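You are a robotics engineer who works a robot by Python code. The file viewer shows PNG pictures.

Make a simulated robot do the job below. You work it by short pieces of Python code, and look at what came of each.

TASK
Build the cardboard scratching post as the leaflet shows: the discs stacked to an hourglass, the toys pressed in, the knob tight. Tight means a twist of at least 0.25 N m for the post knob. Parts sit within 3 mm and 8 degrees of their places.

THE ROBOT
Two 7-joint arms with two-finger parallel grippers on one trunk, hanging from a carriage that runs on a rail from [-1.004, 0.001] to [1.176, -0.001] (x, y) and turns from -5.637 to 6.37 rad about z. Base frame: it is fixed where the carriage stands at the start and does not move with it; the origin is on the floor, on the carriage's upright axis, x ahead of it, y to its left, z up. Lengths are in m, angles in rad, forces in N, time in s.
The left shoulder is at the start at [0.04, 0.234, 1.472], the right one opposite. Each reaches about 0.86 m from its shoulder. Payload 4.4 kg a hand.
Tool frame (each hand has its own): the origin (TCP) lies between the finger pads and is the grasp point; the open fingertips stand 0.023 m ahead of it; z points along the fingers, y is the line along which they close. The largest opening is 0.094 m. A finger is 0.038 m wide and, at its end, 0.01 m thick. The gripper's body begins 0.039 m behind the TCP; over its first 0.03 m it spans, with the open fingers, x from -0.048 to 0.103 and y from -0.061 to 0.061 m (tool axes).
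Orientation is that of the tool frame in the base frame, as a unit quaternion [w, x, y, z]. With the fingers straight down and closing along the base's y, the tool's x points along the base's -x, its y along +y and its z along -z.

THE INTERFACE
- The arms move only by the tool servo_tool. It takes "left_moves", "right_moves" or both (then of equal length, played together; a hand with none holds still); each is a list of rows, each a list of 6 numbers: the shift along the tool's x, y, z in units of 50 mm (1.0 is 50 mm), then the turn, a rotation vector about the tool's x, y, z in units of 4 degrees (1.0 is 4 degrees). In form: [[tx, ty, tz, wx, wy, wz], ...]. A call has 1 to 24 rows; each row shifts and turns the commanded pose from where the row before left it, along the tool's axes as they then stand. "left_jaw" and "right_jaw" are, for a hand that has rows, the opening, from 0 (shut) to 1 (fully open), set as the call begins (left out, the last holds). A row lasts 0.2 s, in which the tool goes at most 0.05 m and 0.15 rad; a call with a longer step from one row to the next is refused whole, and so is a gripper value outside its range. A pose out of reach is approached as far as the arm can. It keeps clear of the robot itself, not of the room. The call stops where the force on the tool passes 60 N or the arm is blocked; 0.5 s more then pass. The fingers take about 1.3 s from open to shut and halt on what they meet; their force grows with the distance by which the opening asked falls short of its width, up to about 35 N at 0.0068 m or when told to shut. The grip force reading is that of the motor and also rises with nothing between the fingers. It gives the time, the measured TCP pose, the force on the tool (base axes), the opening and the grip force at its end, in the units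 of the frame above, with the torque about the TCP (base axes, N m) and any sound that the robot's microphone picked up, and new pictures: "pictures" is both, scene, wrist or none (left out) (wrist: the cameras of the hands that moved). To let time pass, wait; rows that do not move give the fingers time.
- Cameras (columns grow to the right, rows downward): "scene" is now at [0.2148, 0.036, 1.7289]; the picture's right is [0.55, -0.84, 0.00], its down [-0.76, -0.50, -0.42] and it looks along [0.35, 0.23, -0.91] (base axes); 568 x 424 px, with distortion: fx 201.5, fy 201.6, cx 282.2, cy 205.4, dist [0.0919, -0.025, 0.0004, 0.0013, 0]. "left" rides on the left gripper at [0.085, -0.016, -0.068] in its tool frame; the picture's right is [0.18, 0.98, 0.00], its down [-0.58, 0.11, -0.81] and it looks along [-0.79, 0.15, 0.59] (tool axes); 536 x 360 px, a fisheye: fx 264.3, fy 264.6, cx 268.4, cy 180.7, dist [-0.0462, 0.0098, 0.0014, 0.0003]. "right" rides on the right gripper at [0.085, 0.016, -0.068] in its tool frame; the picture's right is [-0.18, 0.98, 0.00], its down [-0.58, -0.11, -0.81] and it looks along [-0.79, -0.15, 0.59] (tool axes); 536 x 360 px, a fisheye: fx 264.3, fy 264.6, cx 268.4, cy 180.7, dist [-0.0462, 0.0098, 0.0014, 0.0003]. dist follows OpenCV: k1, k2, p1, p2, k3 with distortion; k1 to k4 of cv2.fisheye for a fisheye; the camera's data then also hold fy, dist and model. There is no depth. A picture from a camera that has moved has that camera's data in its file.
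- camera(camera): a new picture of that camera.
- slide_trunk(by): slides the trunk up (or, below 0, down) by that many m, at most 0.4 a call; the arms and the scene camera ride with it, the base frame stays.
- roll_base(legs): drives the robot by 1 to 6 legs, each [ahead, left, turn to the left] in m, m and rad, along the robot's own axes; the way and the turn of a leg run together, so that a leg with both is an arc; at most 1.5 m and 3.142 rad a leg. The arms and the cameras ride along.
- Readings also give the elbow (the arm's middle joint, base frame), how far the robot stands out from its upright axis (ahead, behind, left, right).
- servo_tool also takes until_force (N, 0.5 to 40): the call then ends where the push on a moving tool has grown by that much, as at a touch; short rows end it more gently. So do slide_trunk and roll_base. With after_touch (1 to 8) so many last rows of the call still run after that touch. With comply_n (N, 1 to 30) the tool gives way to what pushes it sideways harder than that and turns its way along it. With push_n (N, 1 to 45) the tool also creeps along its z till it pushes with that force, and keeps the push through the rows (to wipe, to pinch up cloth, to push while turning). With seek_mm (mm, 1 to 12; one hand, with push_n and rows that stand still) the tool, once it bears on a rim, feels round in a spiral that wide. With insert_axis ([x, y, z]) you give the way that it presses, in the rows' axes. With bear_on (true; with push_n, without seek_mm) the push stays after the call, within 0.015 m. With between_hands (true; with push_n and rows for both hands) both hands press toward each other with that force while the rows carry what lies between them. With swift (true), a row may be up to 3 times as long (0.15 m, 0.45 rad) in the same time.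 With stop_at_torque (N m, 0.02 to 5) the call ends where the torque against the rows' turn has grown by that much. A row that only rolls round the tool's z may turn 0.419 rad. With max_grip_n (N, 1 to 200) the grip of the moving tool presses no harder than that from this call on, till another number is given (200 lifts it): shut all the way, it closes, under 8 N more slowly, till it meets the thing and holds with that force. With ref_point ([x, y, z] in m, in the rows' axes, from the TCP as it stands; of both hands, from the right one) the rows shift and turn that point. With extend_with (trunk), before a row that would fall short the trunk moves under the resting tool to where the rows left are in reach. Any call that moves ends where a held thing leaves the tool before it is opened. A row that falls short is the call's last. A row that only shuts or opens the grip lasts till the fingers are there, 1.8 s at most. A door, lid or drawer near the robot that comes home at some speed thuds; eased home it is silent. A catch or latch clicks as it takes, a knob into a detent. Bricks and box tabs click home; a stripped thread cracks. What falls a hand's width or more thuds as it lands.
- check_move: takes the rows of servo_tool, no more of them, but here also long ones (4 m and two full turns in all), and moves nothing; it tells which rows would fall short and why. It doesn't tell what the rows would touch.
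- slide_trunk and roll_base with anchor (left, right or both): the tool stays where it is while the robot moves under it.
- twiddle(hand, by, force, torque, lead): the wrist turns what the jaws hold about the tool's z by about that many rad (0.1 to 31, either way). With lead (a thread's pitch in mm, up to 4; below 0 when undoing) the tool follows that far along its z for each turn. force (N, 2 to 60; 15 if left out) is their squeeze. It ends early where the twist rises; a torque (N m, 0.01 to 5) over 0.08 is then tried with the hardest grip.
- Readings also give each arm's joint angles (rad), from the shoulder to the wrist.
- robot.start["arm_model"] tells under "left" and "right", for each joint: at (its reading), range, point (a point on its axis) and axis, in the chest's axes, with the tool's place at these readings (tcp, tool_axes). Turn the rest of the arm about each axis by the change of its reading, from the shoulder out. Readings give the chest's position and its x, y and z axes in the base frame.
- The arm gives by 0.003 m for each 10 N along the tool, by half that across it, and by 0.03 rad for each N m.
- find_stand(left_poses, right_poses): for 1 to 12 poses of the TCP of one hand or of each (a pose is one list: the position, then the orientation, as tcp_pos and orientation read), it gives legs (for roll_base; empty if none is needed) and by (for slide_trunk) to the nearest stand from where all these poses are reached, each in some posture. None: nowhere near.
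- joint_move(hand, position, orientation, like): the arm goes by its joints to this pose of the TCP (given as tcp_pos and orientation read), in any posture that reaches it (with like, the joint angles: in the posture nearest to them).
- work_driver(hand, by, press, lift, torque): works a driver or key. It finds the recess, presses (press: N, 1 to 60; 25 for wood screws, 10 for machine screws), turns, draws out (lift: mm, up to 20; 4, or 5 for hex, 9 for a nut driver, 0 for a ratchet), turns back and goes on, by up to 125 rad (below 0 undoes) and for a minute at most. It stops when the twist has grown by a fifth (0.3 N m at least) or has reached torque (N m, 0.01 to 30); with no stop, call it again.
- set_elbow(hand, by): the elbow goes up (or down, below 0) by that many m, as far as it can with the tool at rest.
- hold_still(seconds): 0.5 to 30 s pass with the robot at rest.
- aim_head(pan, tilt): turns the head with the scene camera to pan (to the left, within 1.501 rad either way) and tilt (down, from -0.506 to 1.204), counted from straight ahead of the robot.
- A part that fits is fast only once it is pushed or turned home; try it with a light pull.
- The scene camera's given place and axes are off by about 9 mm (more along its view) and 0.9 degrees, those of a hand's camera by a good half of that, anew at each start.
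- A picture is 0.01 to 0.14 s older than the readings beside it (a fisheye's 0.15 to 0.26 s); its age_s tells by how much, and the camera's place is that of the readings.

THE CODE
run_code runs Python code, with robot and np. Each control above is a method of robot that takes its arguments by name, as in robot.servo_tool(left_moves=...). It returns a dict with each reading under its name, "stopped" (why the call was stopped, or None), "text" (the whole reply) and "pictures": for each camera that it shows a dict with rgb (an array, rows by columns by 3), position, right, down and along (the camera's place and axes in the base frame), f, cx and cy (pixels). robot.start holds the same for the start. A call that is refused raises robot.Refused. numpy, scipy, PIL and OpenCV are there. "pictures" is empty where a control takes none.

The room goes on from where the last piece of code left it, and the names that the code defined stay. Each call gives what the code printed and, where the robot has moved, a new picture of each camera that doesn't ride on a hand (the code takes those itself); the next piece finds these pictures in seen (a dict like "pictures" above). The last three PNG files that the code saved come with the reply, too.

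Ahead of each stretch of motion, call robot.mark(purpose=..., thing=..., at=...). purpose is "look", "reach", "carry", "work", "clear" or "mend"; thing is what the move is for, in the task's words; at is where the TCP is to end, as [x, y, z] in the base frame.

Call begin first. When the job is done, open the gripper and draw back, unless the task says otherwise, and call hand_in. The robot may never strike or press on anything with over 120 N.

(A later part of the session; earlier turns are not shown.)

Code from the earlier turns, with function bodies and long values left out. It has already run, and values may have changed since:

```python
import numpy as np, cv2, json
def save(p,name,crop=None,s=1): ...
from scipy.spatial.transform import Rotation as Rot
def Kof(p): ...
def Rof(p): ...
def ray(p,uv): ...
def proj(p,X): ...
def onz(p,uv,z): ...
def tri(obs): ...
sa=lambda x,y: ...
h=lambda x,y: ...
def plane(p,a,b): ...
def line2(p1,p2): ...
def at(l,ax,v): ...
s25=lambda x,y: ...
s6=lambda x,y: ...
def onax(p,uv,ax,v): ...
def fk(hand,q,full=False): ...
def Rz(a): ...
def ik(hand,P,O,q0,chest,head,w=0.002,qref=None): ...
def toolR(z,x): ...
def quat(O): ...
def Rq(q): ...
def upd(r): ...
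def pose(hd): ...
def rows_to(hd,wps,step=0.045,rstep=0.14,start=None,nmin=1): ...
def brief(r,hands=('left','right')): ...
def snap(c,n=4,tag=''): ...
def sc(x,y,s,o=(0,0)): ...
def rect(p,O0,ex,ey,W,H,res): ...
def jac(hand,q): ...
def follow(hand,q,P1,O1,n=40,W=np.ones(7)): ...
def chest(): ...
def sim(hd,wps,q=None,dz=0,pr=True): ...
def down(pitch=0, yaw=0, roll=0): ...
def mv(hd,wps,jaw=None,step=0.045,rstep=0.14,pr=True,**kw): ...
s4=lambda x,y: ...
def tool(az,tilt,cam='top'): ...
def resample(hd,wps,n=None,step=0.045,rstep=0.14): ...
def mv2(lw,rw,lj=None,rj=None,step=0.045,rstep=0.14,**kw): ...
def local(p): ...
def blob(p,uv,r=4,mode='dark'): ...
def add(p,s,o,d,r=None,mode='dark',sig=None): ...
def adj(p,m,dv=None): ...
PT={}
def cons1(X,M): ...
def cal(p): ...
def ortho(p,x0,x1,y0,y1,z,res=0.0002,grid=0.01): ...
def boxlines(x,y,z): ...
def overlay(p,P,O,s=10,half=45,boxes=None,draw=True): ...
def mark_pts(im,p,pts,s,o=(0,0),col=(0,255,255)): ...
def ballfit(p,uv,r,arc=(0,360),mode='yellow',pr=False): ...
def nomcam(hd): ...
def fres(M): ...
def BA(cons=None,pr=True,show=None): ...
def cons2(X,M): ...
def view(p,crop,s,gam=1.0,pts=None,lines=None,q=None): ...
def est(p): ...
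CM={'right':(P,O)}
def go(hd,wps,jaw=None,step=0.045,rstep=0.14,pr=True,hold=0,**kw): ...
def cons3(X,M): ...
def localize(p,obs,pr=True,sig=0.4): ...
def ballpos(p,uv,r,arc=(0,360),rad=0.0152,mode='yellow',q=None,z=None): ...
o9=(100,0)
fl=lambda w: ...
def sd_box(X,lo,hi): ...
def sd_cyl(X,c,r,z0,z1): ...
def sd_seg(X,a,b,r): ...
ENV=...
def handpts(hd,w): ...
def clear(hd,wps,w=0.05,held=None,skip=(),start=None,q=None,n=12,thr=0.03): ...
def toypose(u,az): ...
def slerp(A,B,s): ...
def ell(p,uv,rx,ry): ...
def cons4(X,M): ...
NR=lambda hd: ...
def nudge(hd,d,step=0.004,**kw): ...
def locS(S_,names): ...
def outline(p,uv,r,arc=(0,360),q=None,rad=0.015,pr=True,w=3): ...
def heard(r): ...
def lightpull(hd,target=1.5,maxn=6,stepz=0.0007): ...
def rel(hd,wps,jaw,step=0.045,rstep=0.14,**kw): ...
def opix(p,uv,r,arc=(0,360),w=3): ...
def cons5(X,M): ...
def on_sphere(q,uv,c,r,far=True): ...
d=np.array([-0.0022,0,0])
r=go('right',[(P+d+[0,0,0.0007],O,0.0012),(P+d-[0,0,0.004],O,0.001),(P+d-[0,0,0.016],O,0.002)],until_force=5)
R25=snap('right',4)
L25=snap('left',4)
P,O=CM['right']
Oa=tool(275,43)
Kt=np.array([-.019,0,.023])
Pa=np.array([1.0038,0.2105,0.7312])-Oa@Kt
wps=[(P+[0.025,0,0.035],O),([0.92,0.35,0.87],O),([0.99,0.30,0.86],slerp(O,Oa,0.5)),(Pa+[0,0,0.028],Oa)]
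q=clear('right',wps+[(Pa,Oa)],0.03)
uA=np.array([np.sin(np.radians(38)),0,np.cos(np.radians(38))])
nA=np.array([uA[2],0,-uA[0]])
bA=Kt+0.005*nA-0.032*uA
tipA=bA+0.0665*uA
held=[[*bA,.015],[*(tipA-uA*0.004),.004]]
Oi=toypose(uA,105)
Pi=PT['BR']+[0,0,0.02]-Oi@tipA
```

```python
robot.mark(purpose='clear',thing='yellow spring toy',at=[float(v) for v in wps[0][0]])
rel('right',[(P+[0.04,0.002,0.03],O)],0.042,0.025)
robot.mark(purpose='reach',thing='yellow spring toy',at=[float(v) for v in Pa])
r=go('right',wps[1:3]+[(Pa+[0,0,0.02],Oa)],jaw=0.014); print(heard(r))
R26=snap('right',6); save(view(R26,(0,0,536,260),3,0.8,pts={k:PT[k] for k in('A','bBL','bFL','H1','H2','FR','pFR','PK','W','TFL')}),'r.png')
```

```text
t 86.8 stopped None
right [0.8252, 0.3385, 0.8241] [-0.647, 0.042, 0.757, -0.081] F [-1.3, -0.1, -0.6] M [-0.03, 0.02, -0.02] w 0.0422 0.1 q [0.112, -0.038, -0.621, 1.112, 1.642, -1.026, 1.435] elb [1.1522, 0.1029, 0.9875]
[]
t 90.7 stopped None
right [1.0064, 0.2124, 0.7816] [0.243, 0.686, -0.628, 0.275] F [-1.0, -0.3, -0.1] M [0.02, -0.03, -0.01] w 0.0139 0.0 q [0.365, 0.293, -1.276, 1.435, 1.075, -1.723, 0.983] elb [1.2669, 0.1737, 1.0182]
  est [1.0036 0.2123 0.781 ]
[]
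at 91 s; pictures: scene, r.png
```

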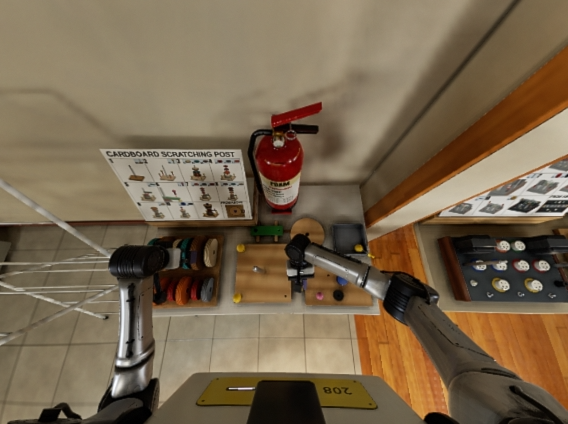

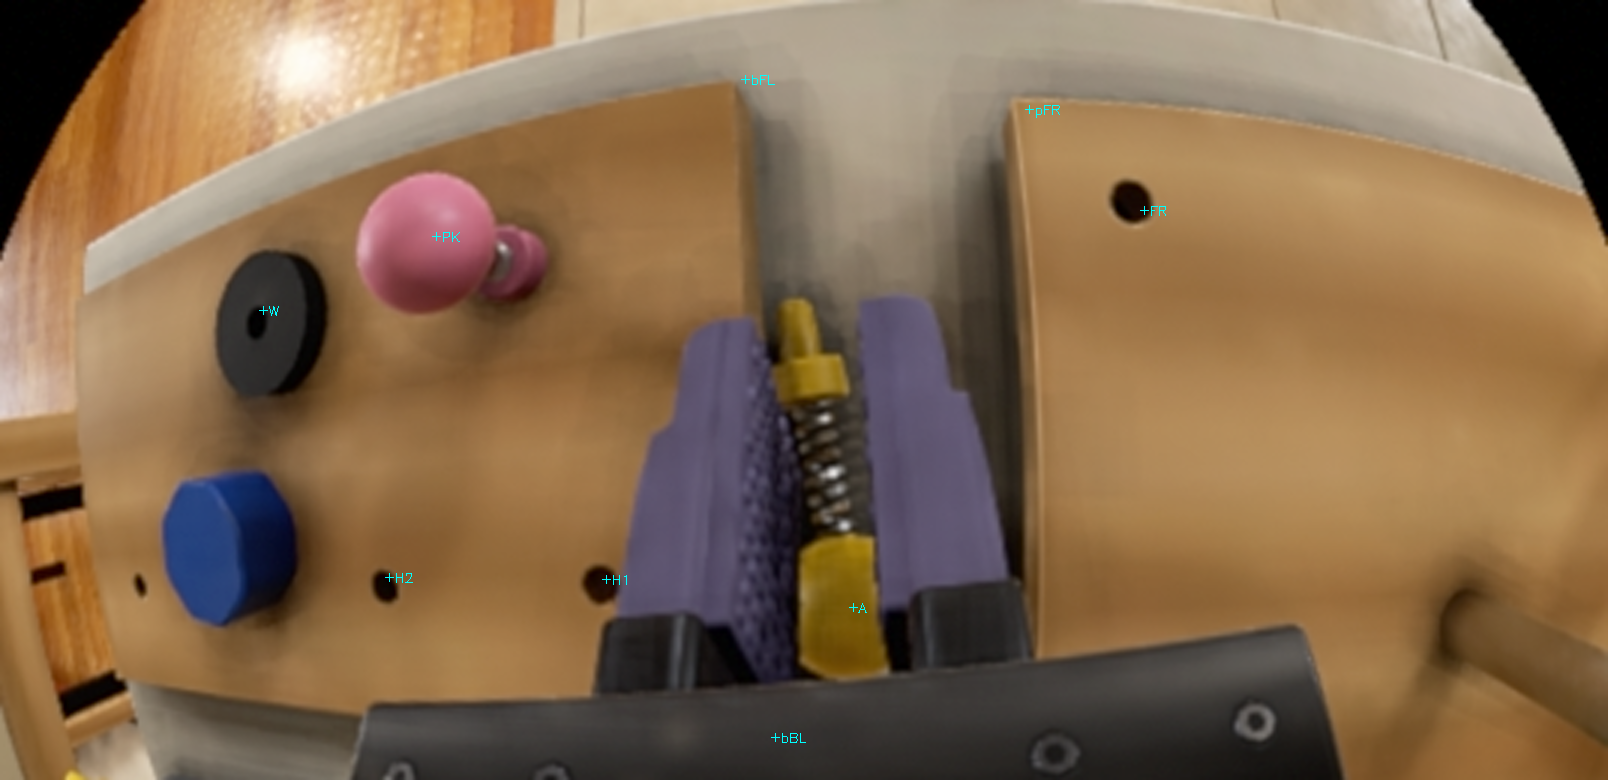

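```python
ob=dict(H1=blob(R26,sc(600,584,3),7.5),H2=blob(R26,sc(385,586,3),7),H4=ell(R26,sc(140,585,3),4,6),PK=opix(R26,sc(427,243,3),23,(60,330)),W=sc(257,323,3),bFL=sc(733,83,3))
localize(R26,ob); P,O=est(R26); print(P,Rot.from_matrix(O@Oa.T).as_rotvec())
q=cal(R26)
print('FR',onz(q,blob(R26,sc(1131,201,3),9),0.7408),PT['FR'],'pFR',onz(q,sc(1014,100,3),0.7408),PT['pFR'])
print('plate edge',onz(q,[sc(1030,330,3),sc(1040,600,3),sc(1400,141,3)],0.7408))
print('collar',onz(q,sc(812,377,3),0.7245),'tip',onz(q,sc(794,303,3),0.721),'spring',onz(q,sc(826,465,3),0.727),'board edge',onz(q,sc(744,310,3),0.737))
save(ortho(R26,0.96,1.07,0.12,0.26,0.727,0.00015),'a.png')
```

```text
outline [141.4345  80.3806] 23.28837688700863 0.14066781790817387
dv [ -0.6   0.8  -0.5  -5.    4.8 -18. ] res [ 0.1  0.3  0.2  0.2 -0.  -1.2  0.1  0.7 -0.4 -0.3  0.  -0.3]
[1.0056 0.2129 0.7809] [-0.004  -0.0065 -0.0101]
FR [0.9481 0.1602 0.7408] [0.9474 0.1609 0.7408] pFR [0.9694 0.1391 0.7408] [0.9689 0.1404 0.7409]
plate edge [[0.9705 0.1859 0.7408]
 [0.9697 0.2377 0.7408]
 [0.8768 0.1385 0.7408]]
collar [1.0141 0.1929 0.7245] tip [1.0174 0.1765 0.721 ] spring [1.0119 0.2113 0.727 ] board edge [1.0251 0.179  0.737 ]
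at 91 s; pictures: a.png
```

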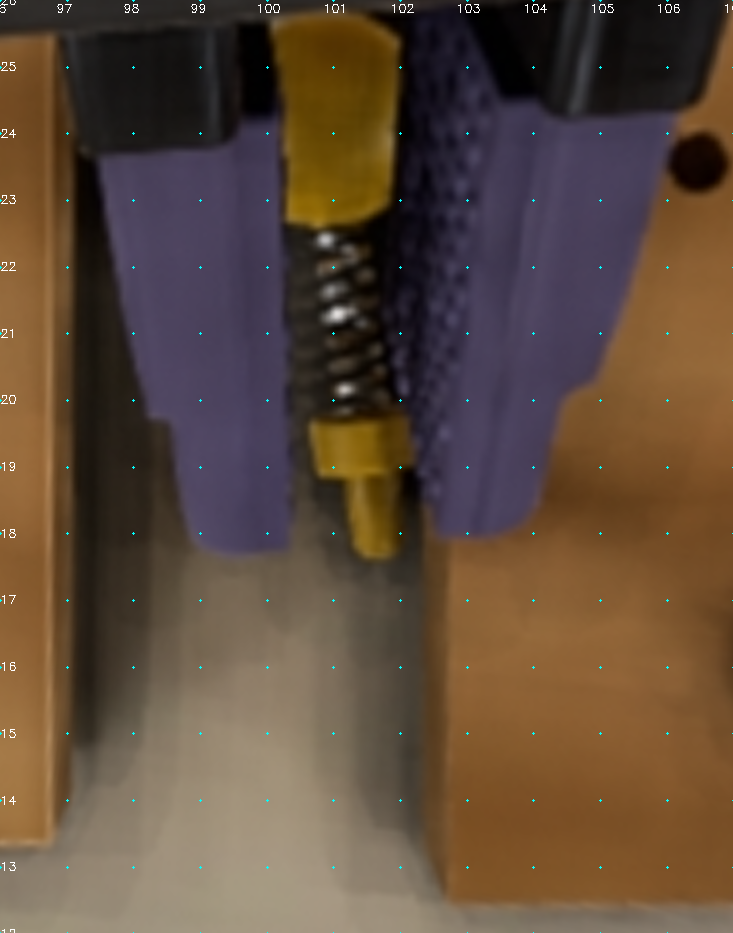

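```python
CM['right']=(P,O); Pa=np.array([1.0023,0.2108,0.7312])-Oa@Kt
robot.mark(purpose='work',thing='yellow spring toy (roll it off the board edge)',at=[float(v) for v in Pa-[0.011,0,0]])
r=go('right',[(Pa+[0,0,0.005],Oa,0.005),(Pa-[0,0,0.004],Oa,0.001)],until_force=3)
if r['stopped']:
    P1=CM['right'][0]
    r=go('right',[(P1+[-0.001,0,-0.0012],Oa,0.002),(P1+[-0.011,0,-0.0012],Oa,0.0025)],hold=2)
R27=snap('right',4); save(view(R27,(100,0,440,235),4,0.8),'r.png')
```

```text
t 93.1 stopped stopped in row 10 (right hand): the force on the tool changed by as much as was asked; the commanded pose now lies on the row's line, as far along as the tool got
right [1.0018, 0.2112, 0.7643] [0.241, 0.691, -0.625, 0.271] F [0.5, -0.8, 1.1] M [0.0, 0.03, -0.01] w 0.0139 0.0 q [0.361, 0.265, -1.286, 1.365, 1.054, -1.684, 0.939] elb [1.252, 0.1742, 1.0127]
  est [1.001  0.2117 0.7636]
t 94.6 stopped None
right [0.9921, 0.2108, 0.7637] [0.245, 0.689, -0.624, 0.277] F [0.5, -3.3, 5.8] M [-0.06, -0.12, -0.06] w 0.0139 0.1 q [0.363, 0.236, -1.288, 1.333, 1.058, -1.691, 0.941] elb [1.2438, 0.177, 1.013]
  est [0.99   0.2117 0.7624]
at 95 s; pictures: scene, r.png
```

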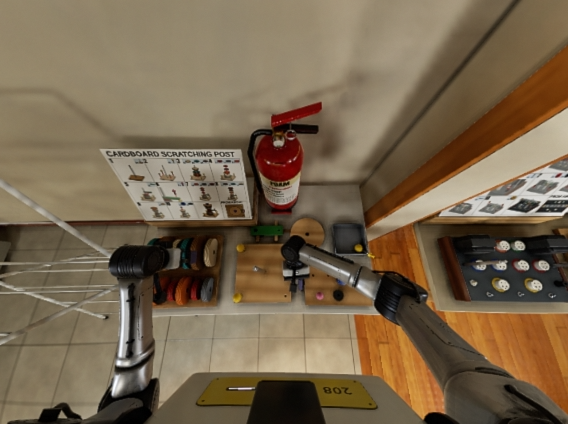

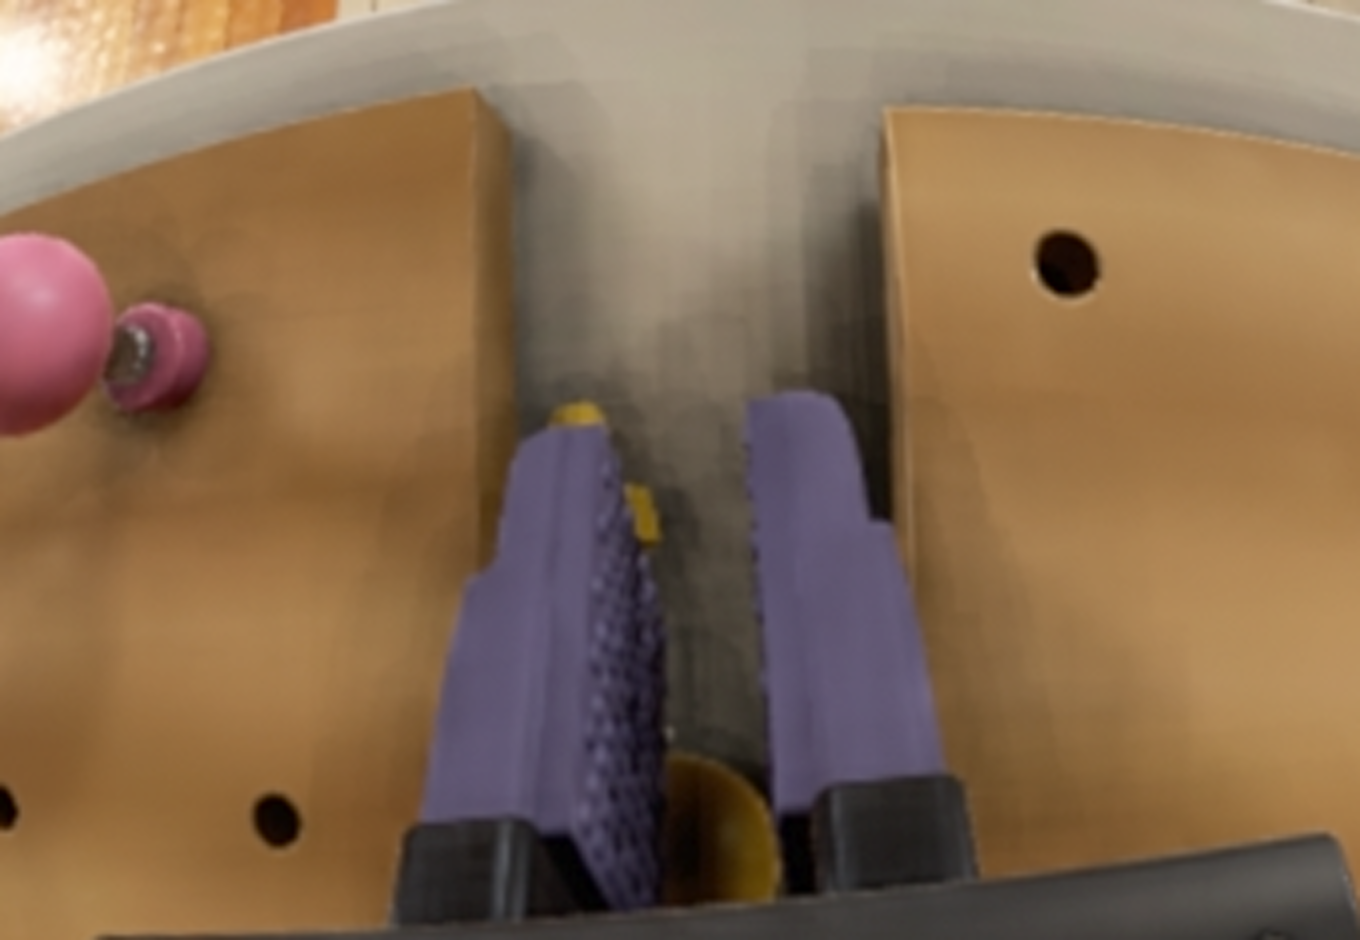

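```python
def locR(p,names,pr=True):
    q=cal(p); ob={}
    for n in names:
        uv=proj(q,PT[n]); dist=np.linalg.norm(PT[n]-q['position']); rad={'RH':.007,'G1':.008}.get(n,.0042)
        r=rad/dist*p['f']*1.25+1.5; u=blob(p,uv,r+2.5); ob[n]=blob(p,u,r)
    localize(p,ob,pr); return est(p)
P,O=locR(R27,['H1','FR']); q=cal(R27); print(P,'tip',onz(q,sc(578,407,4,o9),0.721),'collar edge',onz(q,sc(653,513,4,o9),0.7245),'ball edge',onz(q,sc(779,870,4,o9),0.7315))
CM['right']=(P,O)
robot.mark(purpose='reach',thing='yellow spring toy',at=[1.003,0.212,0.752])
r=go('right',[(P+[0,0,0.004],O,0.004),([1.0025,P[1],P[2]+0.004],Oa,0.006)])
R28=snap('right',4); P,O=locR(R28,['H1','FR']); print(P); save(view(R28,(100,0,440,235),4,0.8),'r.png'); save(ortho(R28,0.96,1.07,0.14,0.26,0.727,0.00015),'a.png')
```

```text
dv [ 0.7 -0.4 -2.  -0.9 -0.3 -3.1] res [ 0.  -0.2 -0.1  0.2]
[0.9924 0.2104 0.7619] tip [1.0142 0.176  0.721 ] collar edge [1.0033 0.1921 0.7245] ball edge [0.9865 0.2414 0.7315]
t 95.6 stopped None
right [1.0029, 0.2119, 0.7669] [0.245, 0.689, -0.628, 0.267] F [0.7, -0.3, -0.3] M [0.01, 0.03, 0.01] w 0.0139 0.1 q [0.358, 0.269, -1.278, 1.377, 1.056, -1.684, 0.944] elb [1.2539, 0.1735, 1.0117]
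  est [1.0025 0.2104 0.7659]
dv [-1.9 -0.3 -1.4 -0.9  4.   2.9] res [ 0.2  0.  -0.1 -0.1]
[0.9989 0.2115 0.7651]
at 96 s; pictures: scene, r.png, a.png
```

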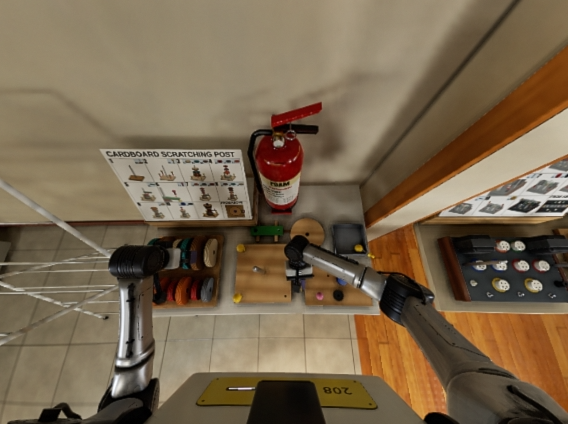

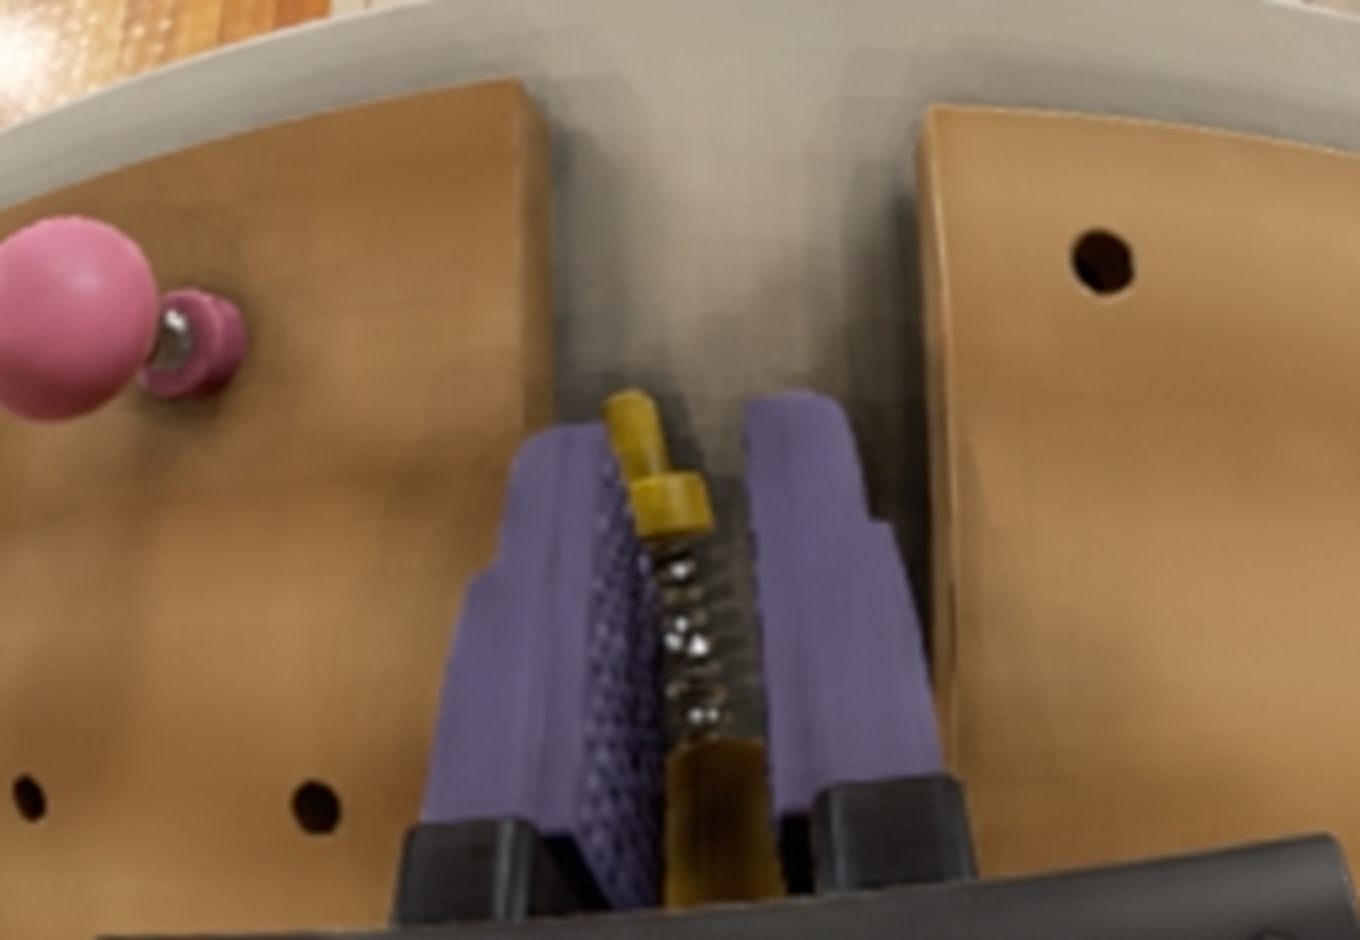

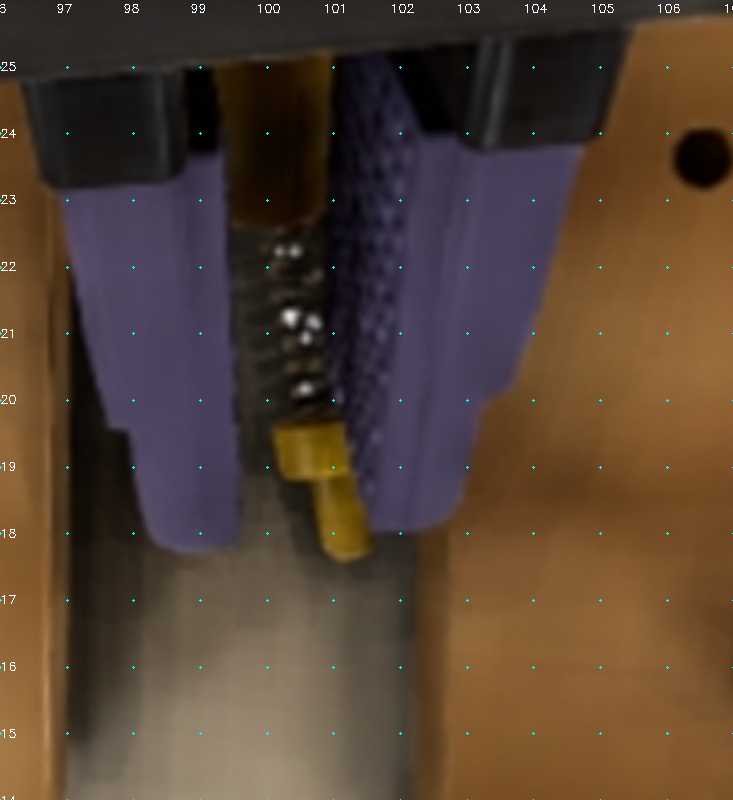

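```python
CM['right']=(P,O); Pa=np.array([1.0048,0.2112,0.722])-Oa@Kt
r=go('right',[([Pa[0],Pa[1],P[2]],Oa,0.004),(Pa,Oa,0.0025)],until_force=4)
R29=snap('right',4)
if not r['stopped']: r=go('right',[],jaw=0.0,hold=1)
R30=snap('right',4); P,O=locR(R30,['H1','FR']); print(P); save(view(R29,(100,0,440,235),3,0.8),'r0.png'); save(view(R30,(100,0,440,235),4,0.8),'r.png')
```

```text
t 97.8 stopped stopped in row 8 (right hand): the force on the tool changed by as much as was asked; the commanded pose now lies on the row's line, as far along as the tool got
right [1.0072, 0.2126, 0.7573] [0.249, 0.685, -0.629, 0.269] F [-1.8, -0.1, 0.2] M [0.01, 0.02, -0.03] w 0.0135 0.1 q [0.354, 0.269, -1.272, 1.335, 1.059, -1.665, 0.913] elb [1.2558, 0.1732, 1.0105]
  est [1.0032 0.2122 0.7555]
dv [-1.1  0.1 -0.3 -0.2  1.6 -4.5] res [-0.1 -0.2  0.1  0.1]
[1.006  0.213  0.7552]
at 98 s; pictures: scene, r0.png, r.png
```

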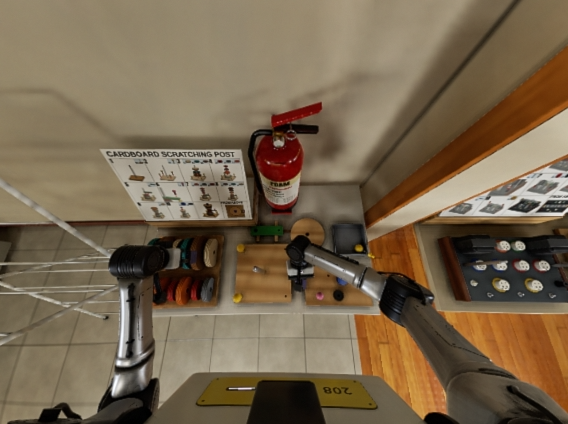

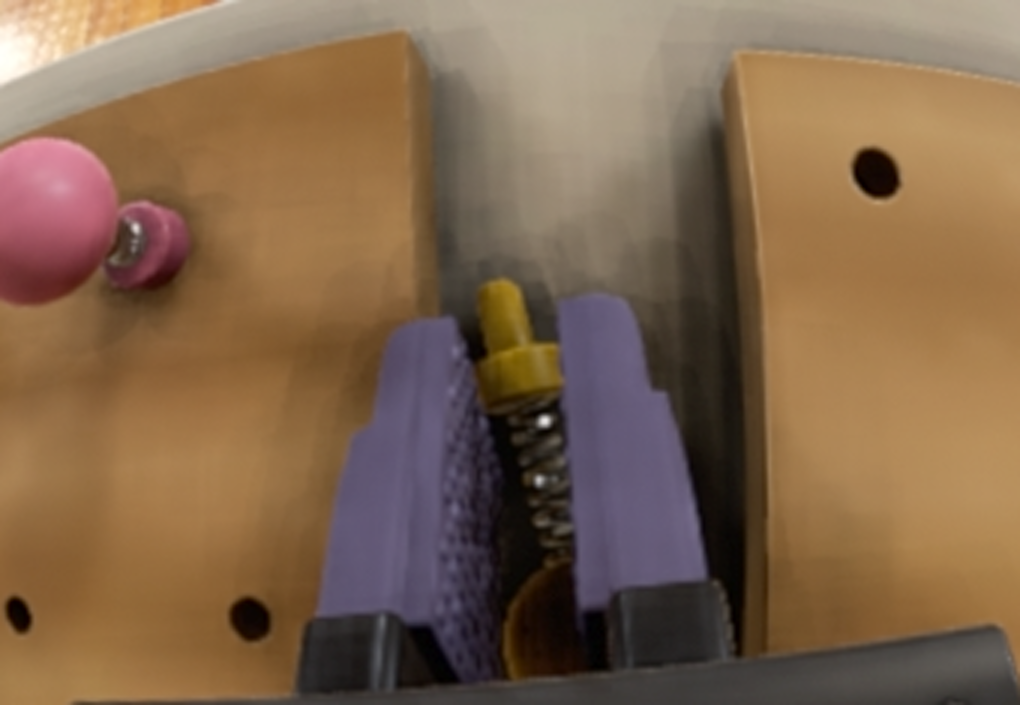

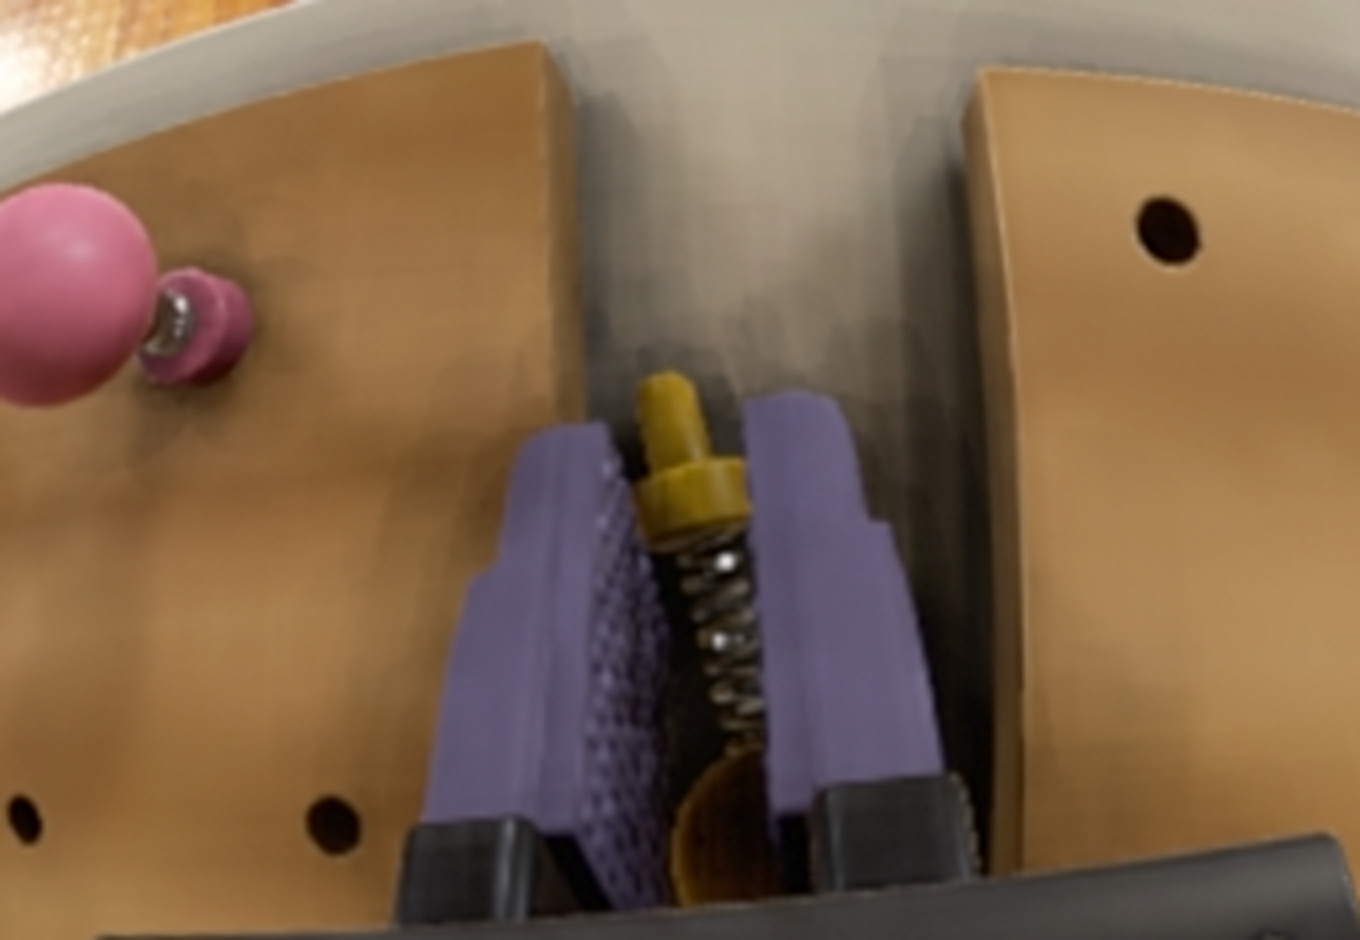

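```python
CM['right']=(P,O)
r=go('right',[(P+[-0.0025,0,0],O,0.003),(P+[-0.0025,0,-0.0033],O,0.0012)],until_force=4)
if not r['stopped']: r=go('right',[],jaw=0.0,hold=1)
R30=snap('right',4); P,O=locR(R30,['H1','FR']); print(P); save(view(R30,(100,0,440,235),4,0.8),'r.png')
```

```text
t 99.4 stopped stopped in row 4 (right hand): the force on the tool changed by as much as was asked; the commanded pose now lies on the row's line, as far along as the tool got
right [1.0048, 0.2125, 0.7544] [0.249, 0.685, -0.629, 0.27] F [-1.1, -0.2, 0.4] M [0.02, 0.0, 0.0] w 0.014 0.0 q [0.354, 0.258, -1.274, 1.321, 1.056, -1.663, 0.909] elb [1.2485, 0.1726, 1.0106]
  est [1.0036 0.2129 0.7523]
dv [-0.5 -1.2  0.5 -1.8  0.9 -2.1] res [-0.1 -0.1  0.1  0. ]
[1.0038 0.213  0.7528]
at 99 s; pictures: scene, r.png
```

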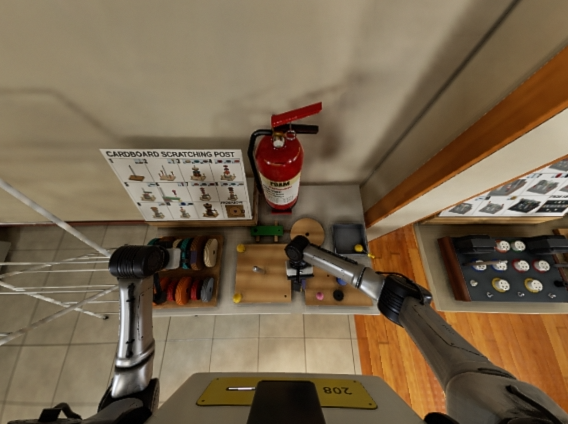

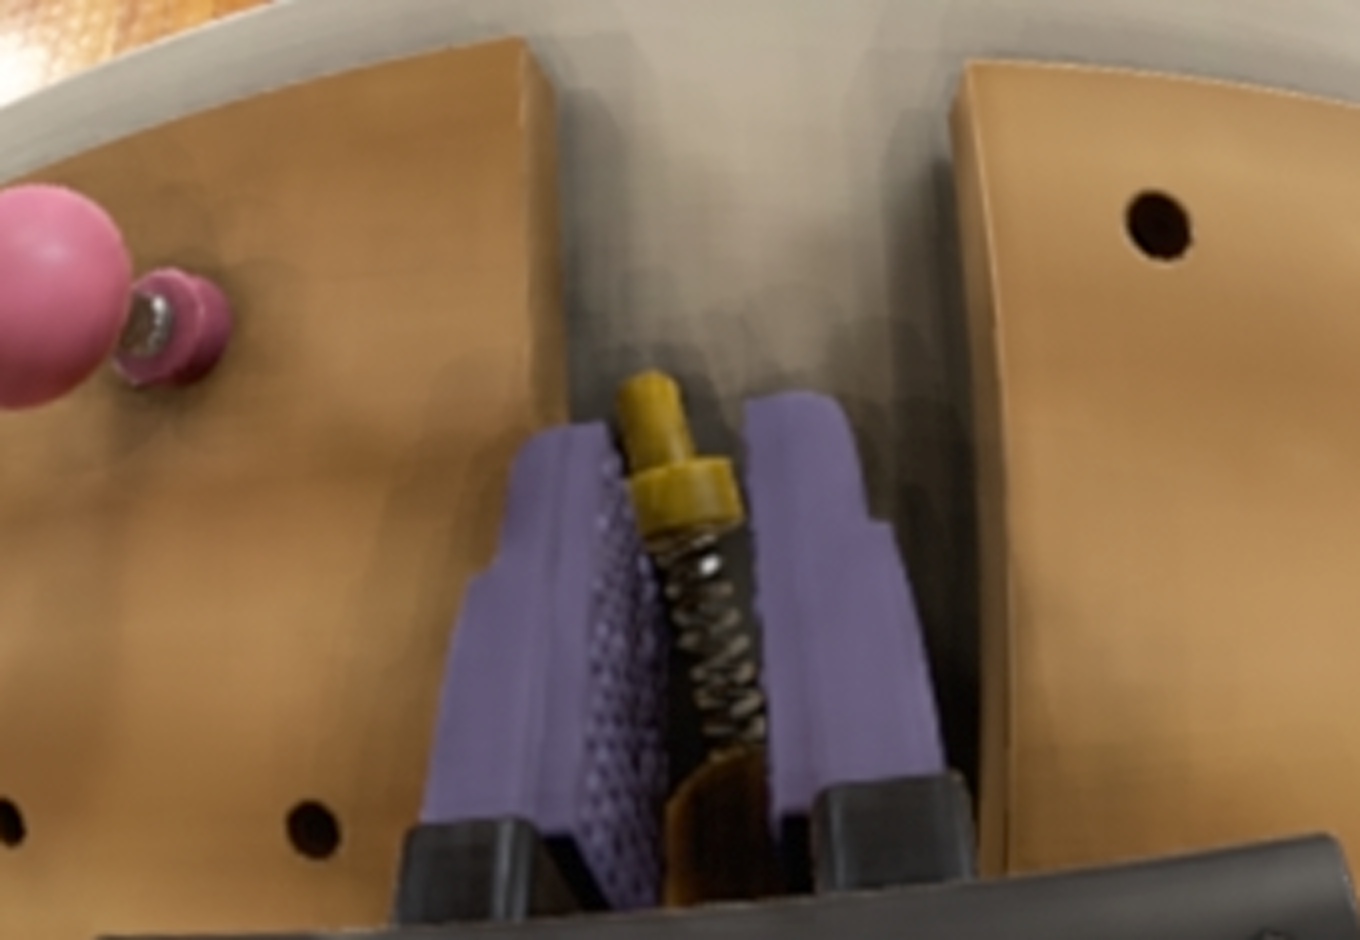

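```python
CM['right']=(P,O)
r=go('right',[],jaw=0.0,hold=1)
R31=snap('right',6); P,O=locR(R31,['H1','FR']); print(P); save(view(R31,(100,0,440,235),4,0.8),'r.png'); save(view(R31,(240,75,310,200),9,0.7),'r1.png')
```

```text
t 99.9 stopped None
right [1.0047, 0.2125, 0.7545] [0.249, 0.685, -0.629, 0.27] F [0.0, 0.2, 1.0] M [0.01, -0.01, 0.01] w 0.0066 34.9 q [0.354, 0.258, -1.274, 1.321, 1.056, -1.663, 0.909] elb [1.2485, 0.1726, 1.0106]
  est [1.0038 0.213  0.7528]
dv [-0.6 -1.2  0.6 -1.9  0.9 -2.4] res [-0.1 -0.1  0.1  0. ]
[1.0036 0.2129 0.7529]
at 100 s; pictures: scene, r.png, r1.png
```

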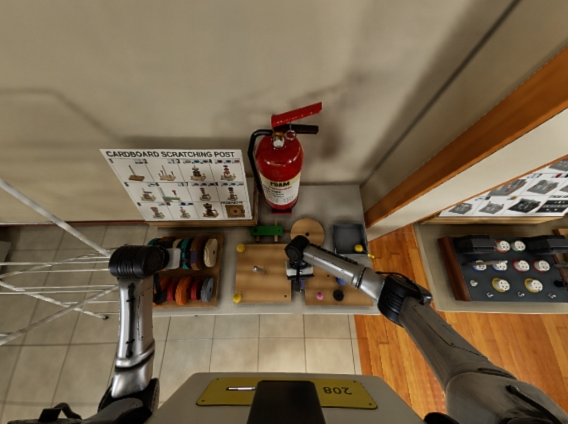

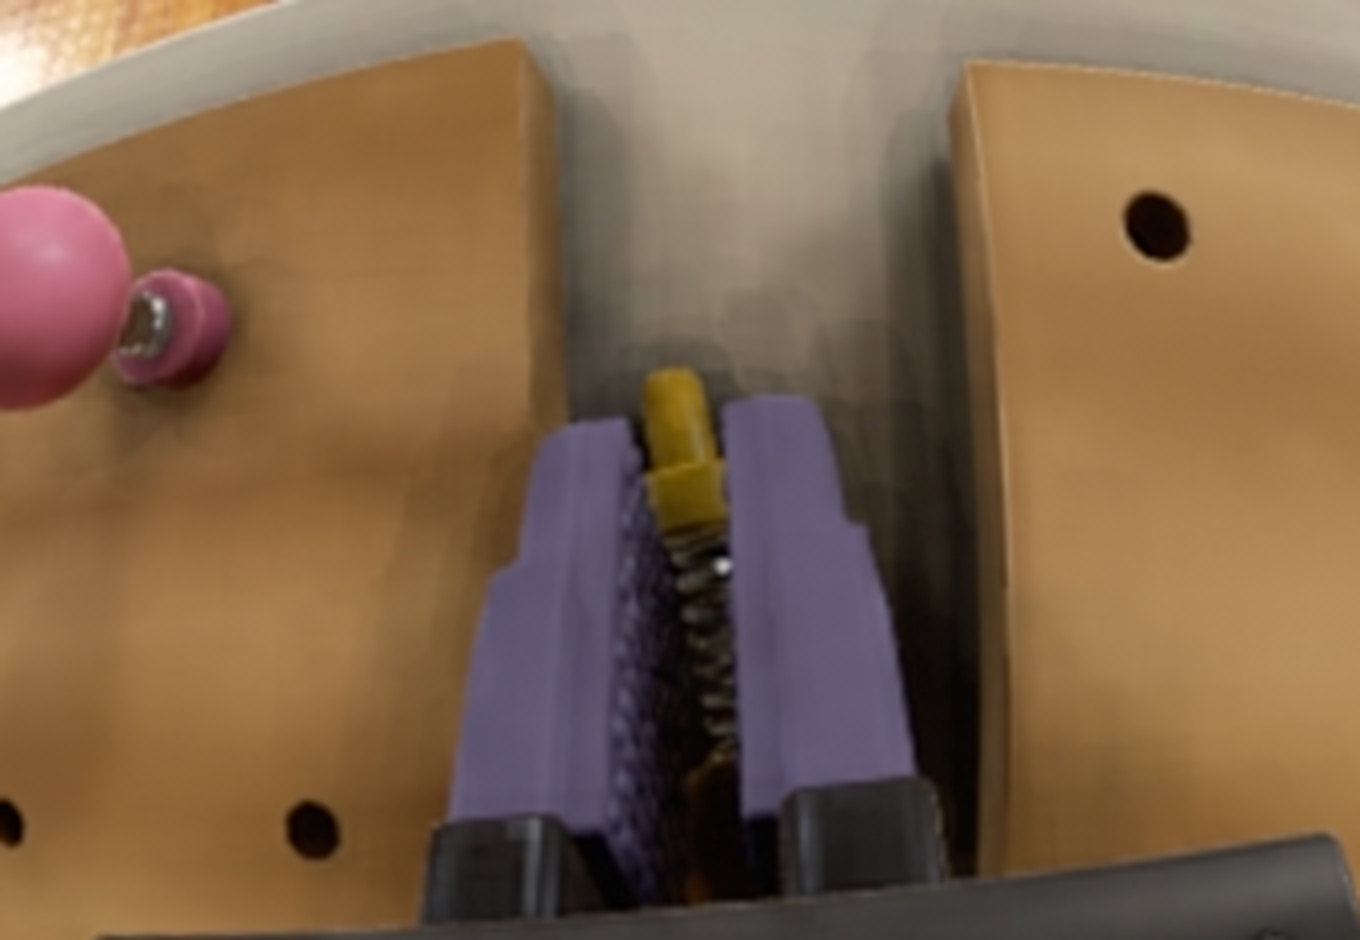

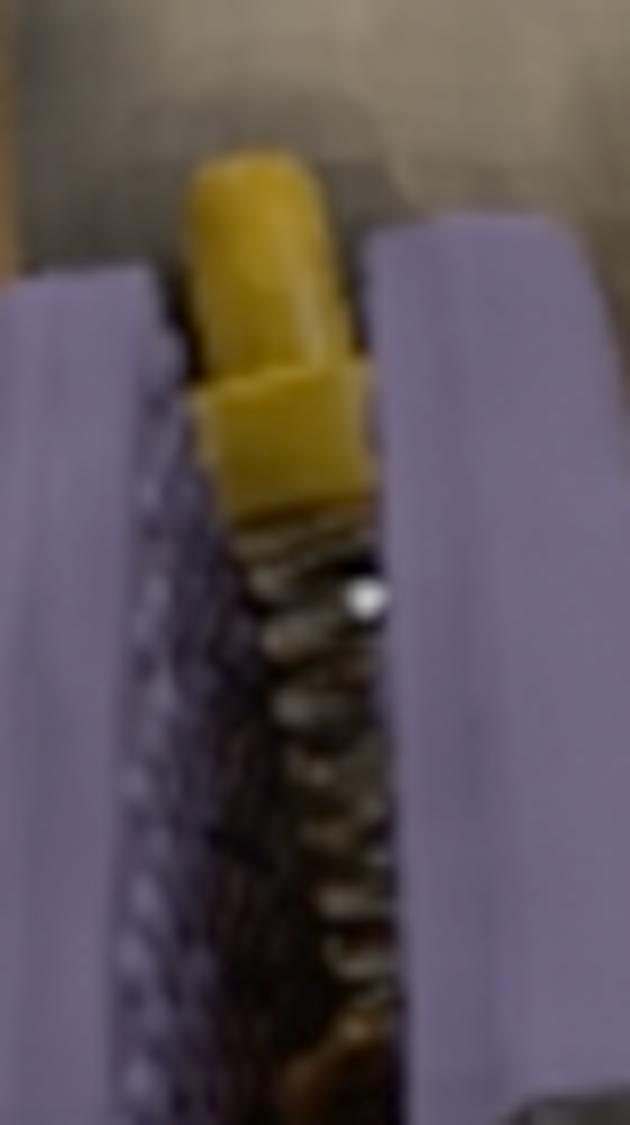

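```python
q=cal(R31); oz=(240,75)
tw=onz(q,sc(252,158,9,oz),0.7215); cw=onz(q,sc(278,370,9,oz),0.7215+0.0022); print(O.T@(tw-P),O.T@(cw-P))
tipA=O.T@(tw-P); hv=O@np.array([0.6,0,0.8]); hv[2]=0; hv/=np.linalg.norm(hv)
uA=O.T@(hv*np.cos(np.radians(9))-np.array([0,0,np.sin(np.radians(9))])); uA[1]=tipA[1]/0.035; uA/=np.linalg.norm(uA); print(uA)
held=[[*(tipA-uA*.0665),.015],[*(tipA-uA*0.004),.004]]
CM['right']=(P,O)
Oi=toypose(uA,105); Pi=PT['BR']+[0,0,0.015]-Oi@tipA
wps=[(P+[-0.001,0,0.05],O,0.025),([0.985,0.275,0.85],slerp(O,Oi,0.6)),(Pi+[0.002,-0.005,0.015],Oi),(Pi,Oi,0.015)]
clear('right',wps+[(Pi-[0,0,0.026],Oi)],0.008,held)
robot.mark(purpose='carry',thing='yellow spring toy',at=[float(v) for v in Pi-[0,0,0.026]])
r=go('right',wps,step=0.04,rstep=0.12); print(heard(r))
R32=snap('right',6); S32=snap('scene',6)
save(view(R32,(0,0,536,260),3,0.8,pts={k:PT[k] for k in('BL','BR','pBR','pBL','G1','G2','RH','e1','e2','lBR')}),'r.png'); save(view(R32,(235,30,335,125),10,0.9),'r1.png')
```

```text
[ 0.0062 -0.0027  0.0487] [-0.0019 -0.0027  0.0382]
[ 0.6126 -0.0776  0.7866]
0 q [ 0.36  0.31 -1.25  1.51  1.09 -1.76  1.02] margin 0.25 dq 0.02 {'table': '0.004 held @0.08', 'plate': '0.014 held @0.08', 'board': '0.007 finger @0.08'}
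1 q [ 0.39  0.43 -1.35  1.93  0.41 -1.5   1.23] margin 0.28 dq 0.07 {}
2 q [ 0.31  0.38 -1.46  1.76 -0.29 -1.2   1.44] margin 0.53 dq 0.06 {'plate': '0.030 held @1.00'}
3 q [ 0.31  0.36 -1.47  1.7  -0.3  -1.15  1.45] margin 0.75 dq 0.01 {'plate': '0.015 held @1.00'}
4 q [ 0.3   0.34 -1.47  1.61 -0.33 -1.09  1.49] margin 0.74 dq 0.01 {'plate': '-0.011 held @1.00', 'table': '0.013 held @1.00'}
t 104.1 stopped None
right [0.9526, 0.3126, 0.8003] [-0.183, 0.715, -0.619, -0.269] F [0.5, -0.4, 0.2] M [0.0, 0.0, -0.01] w 0.0066 35.5 q [0.307, 0.365, -1.463, 1.716, -0.305, -1.164, 1.44] elb [1.2858, 0.1478, 1.013]
  est [0.9527 0.3128 0.798 ]
[]
at 104 s; pictures: scene, r.png, r1.png
```

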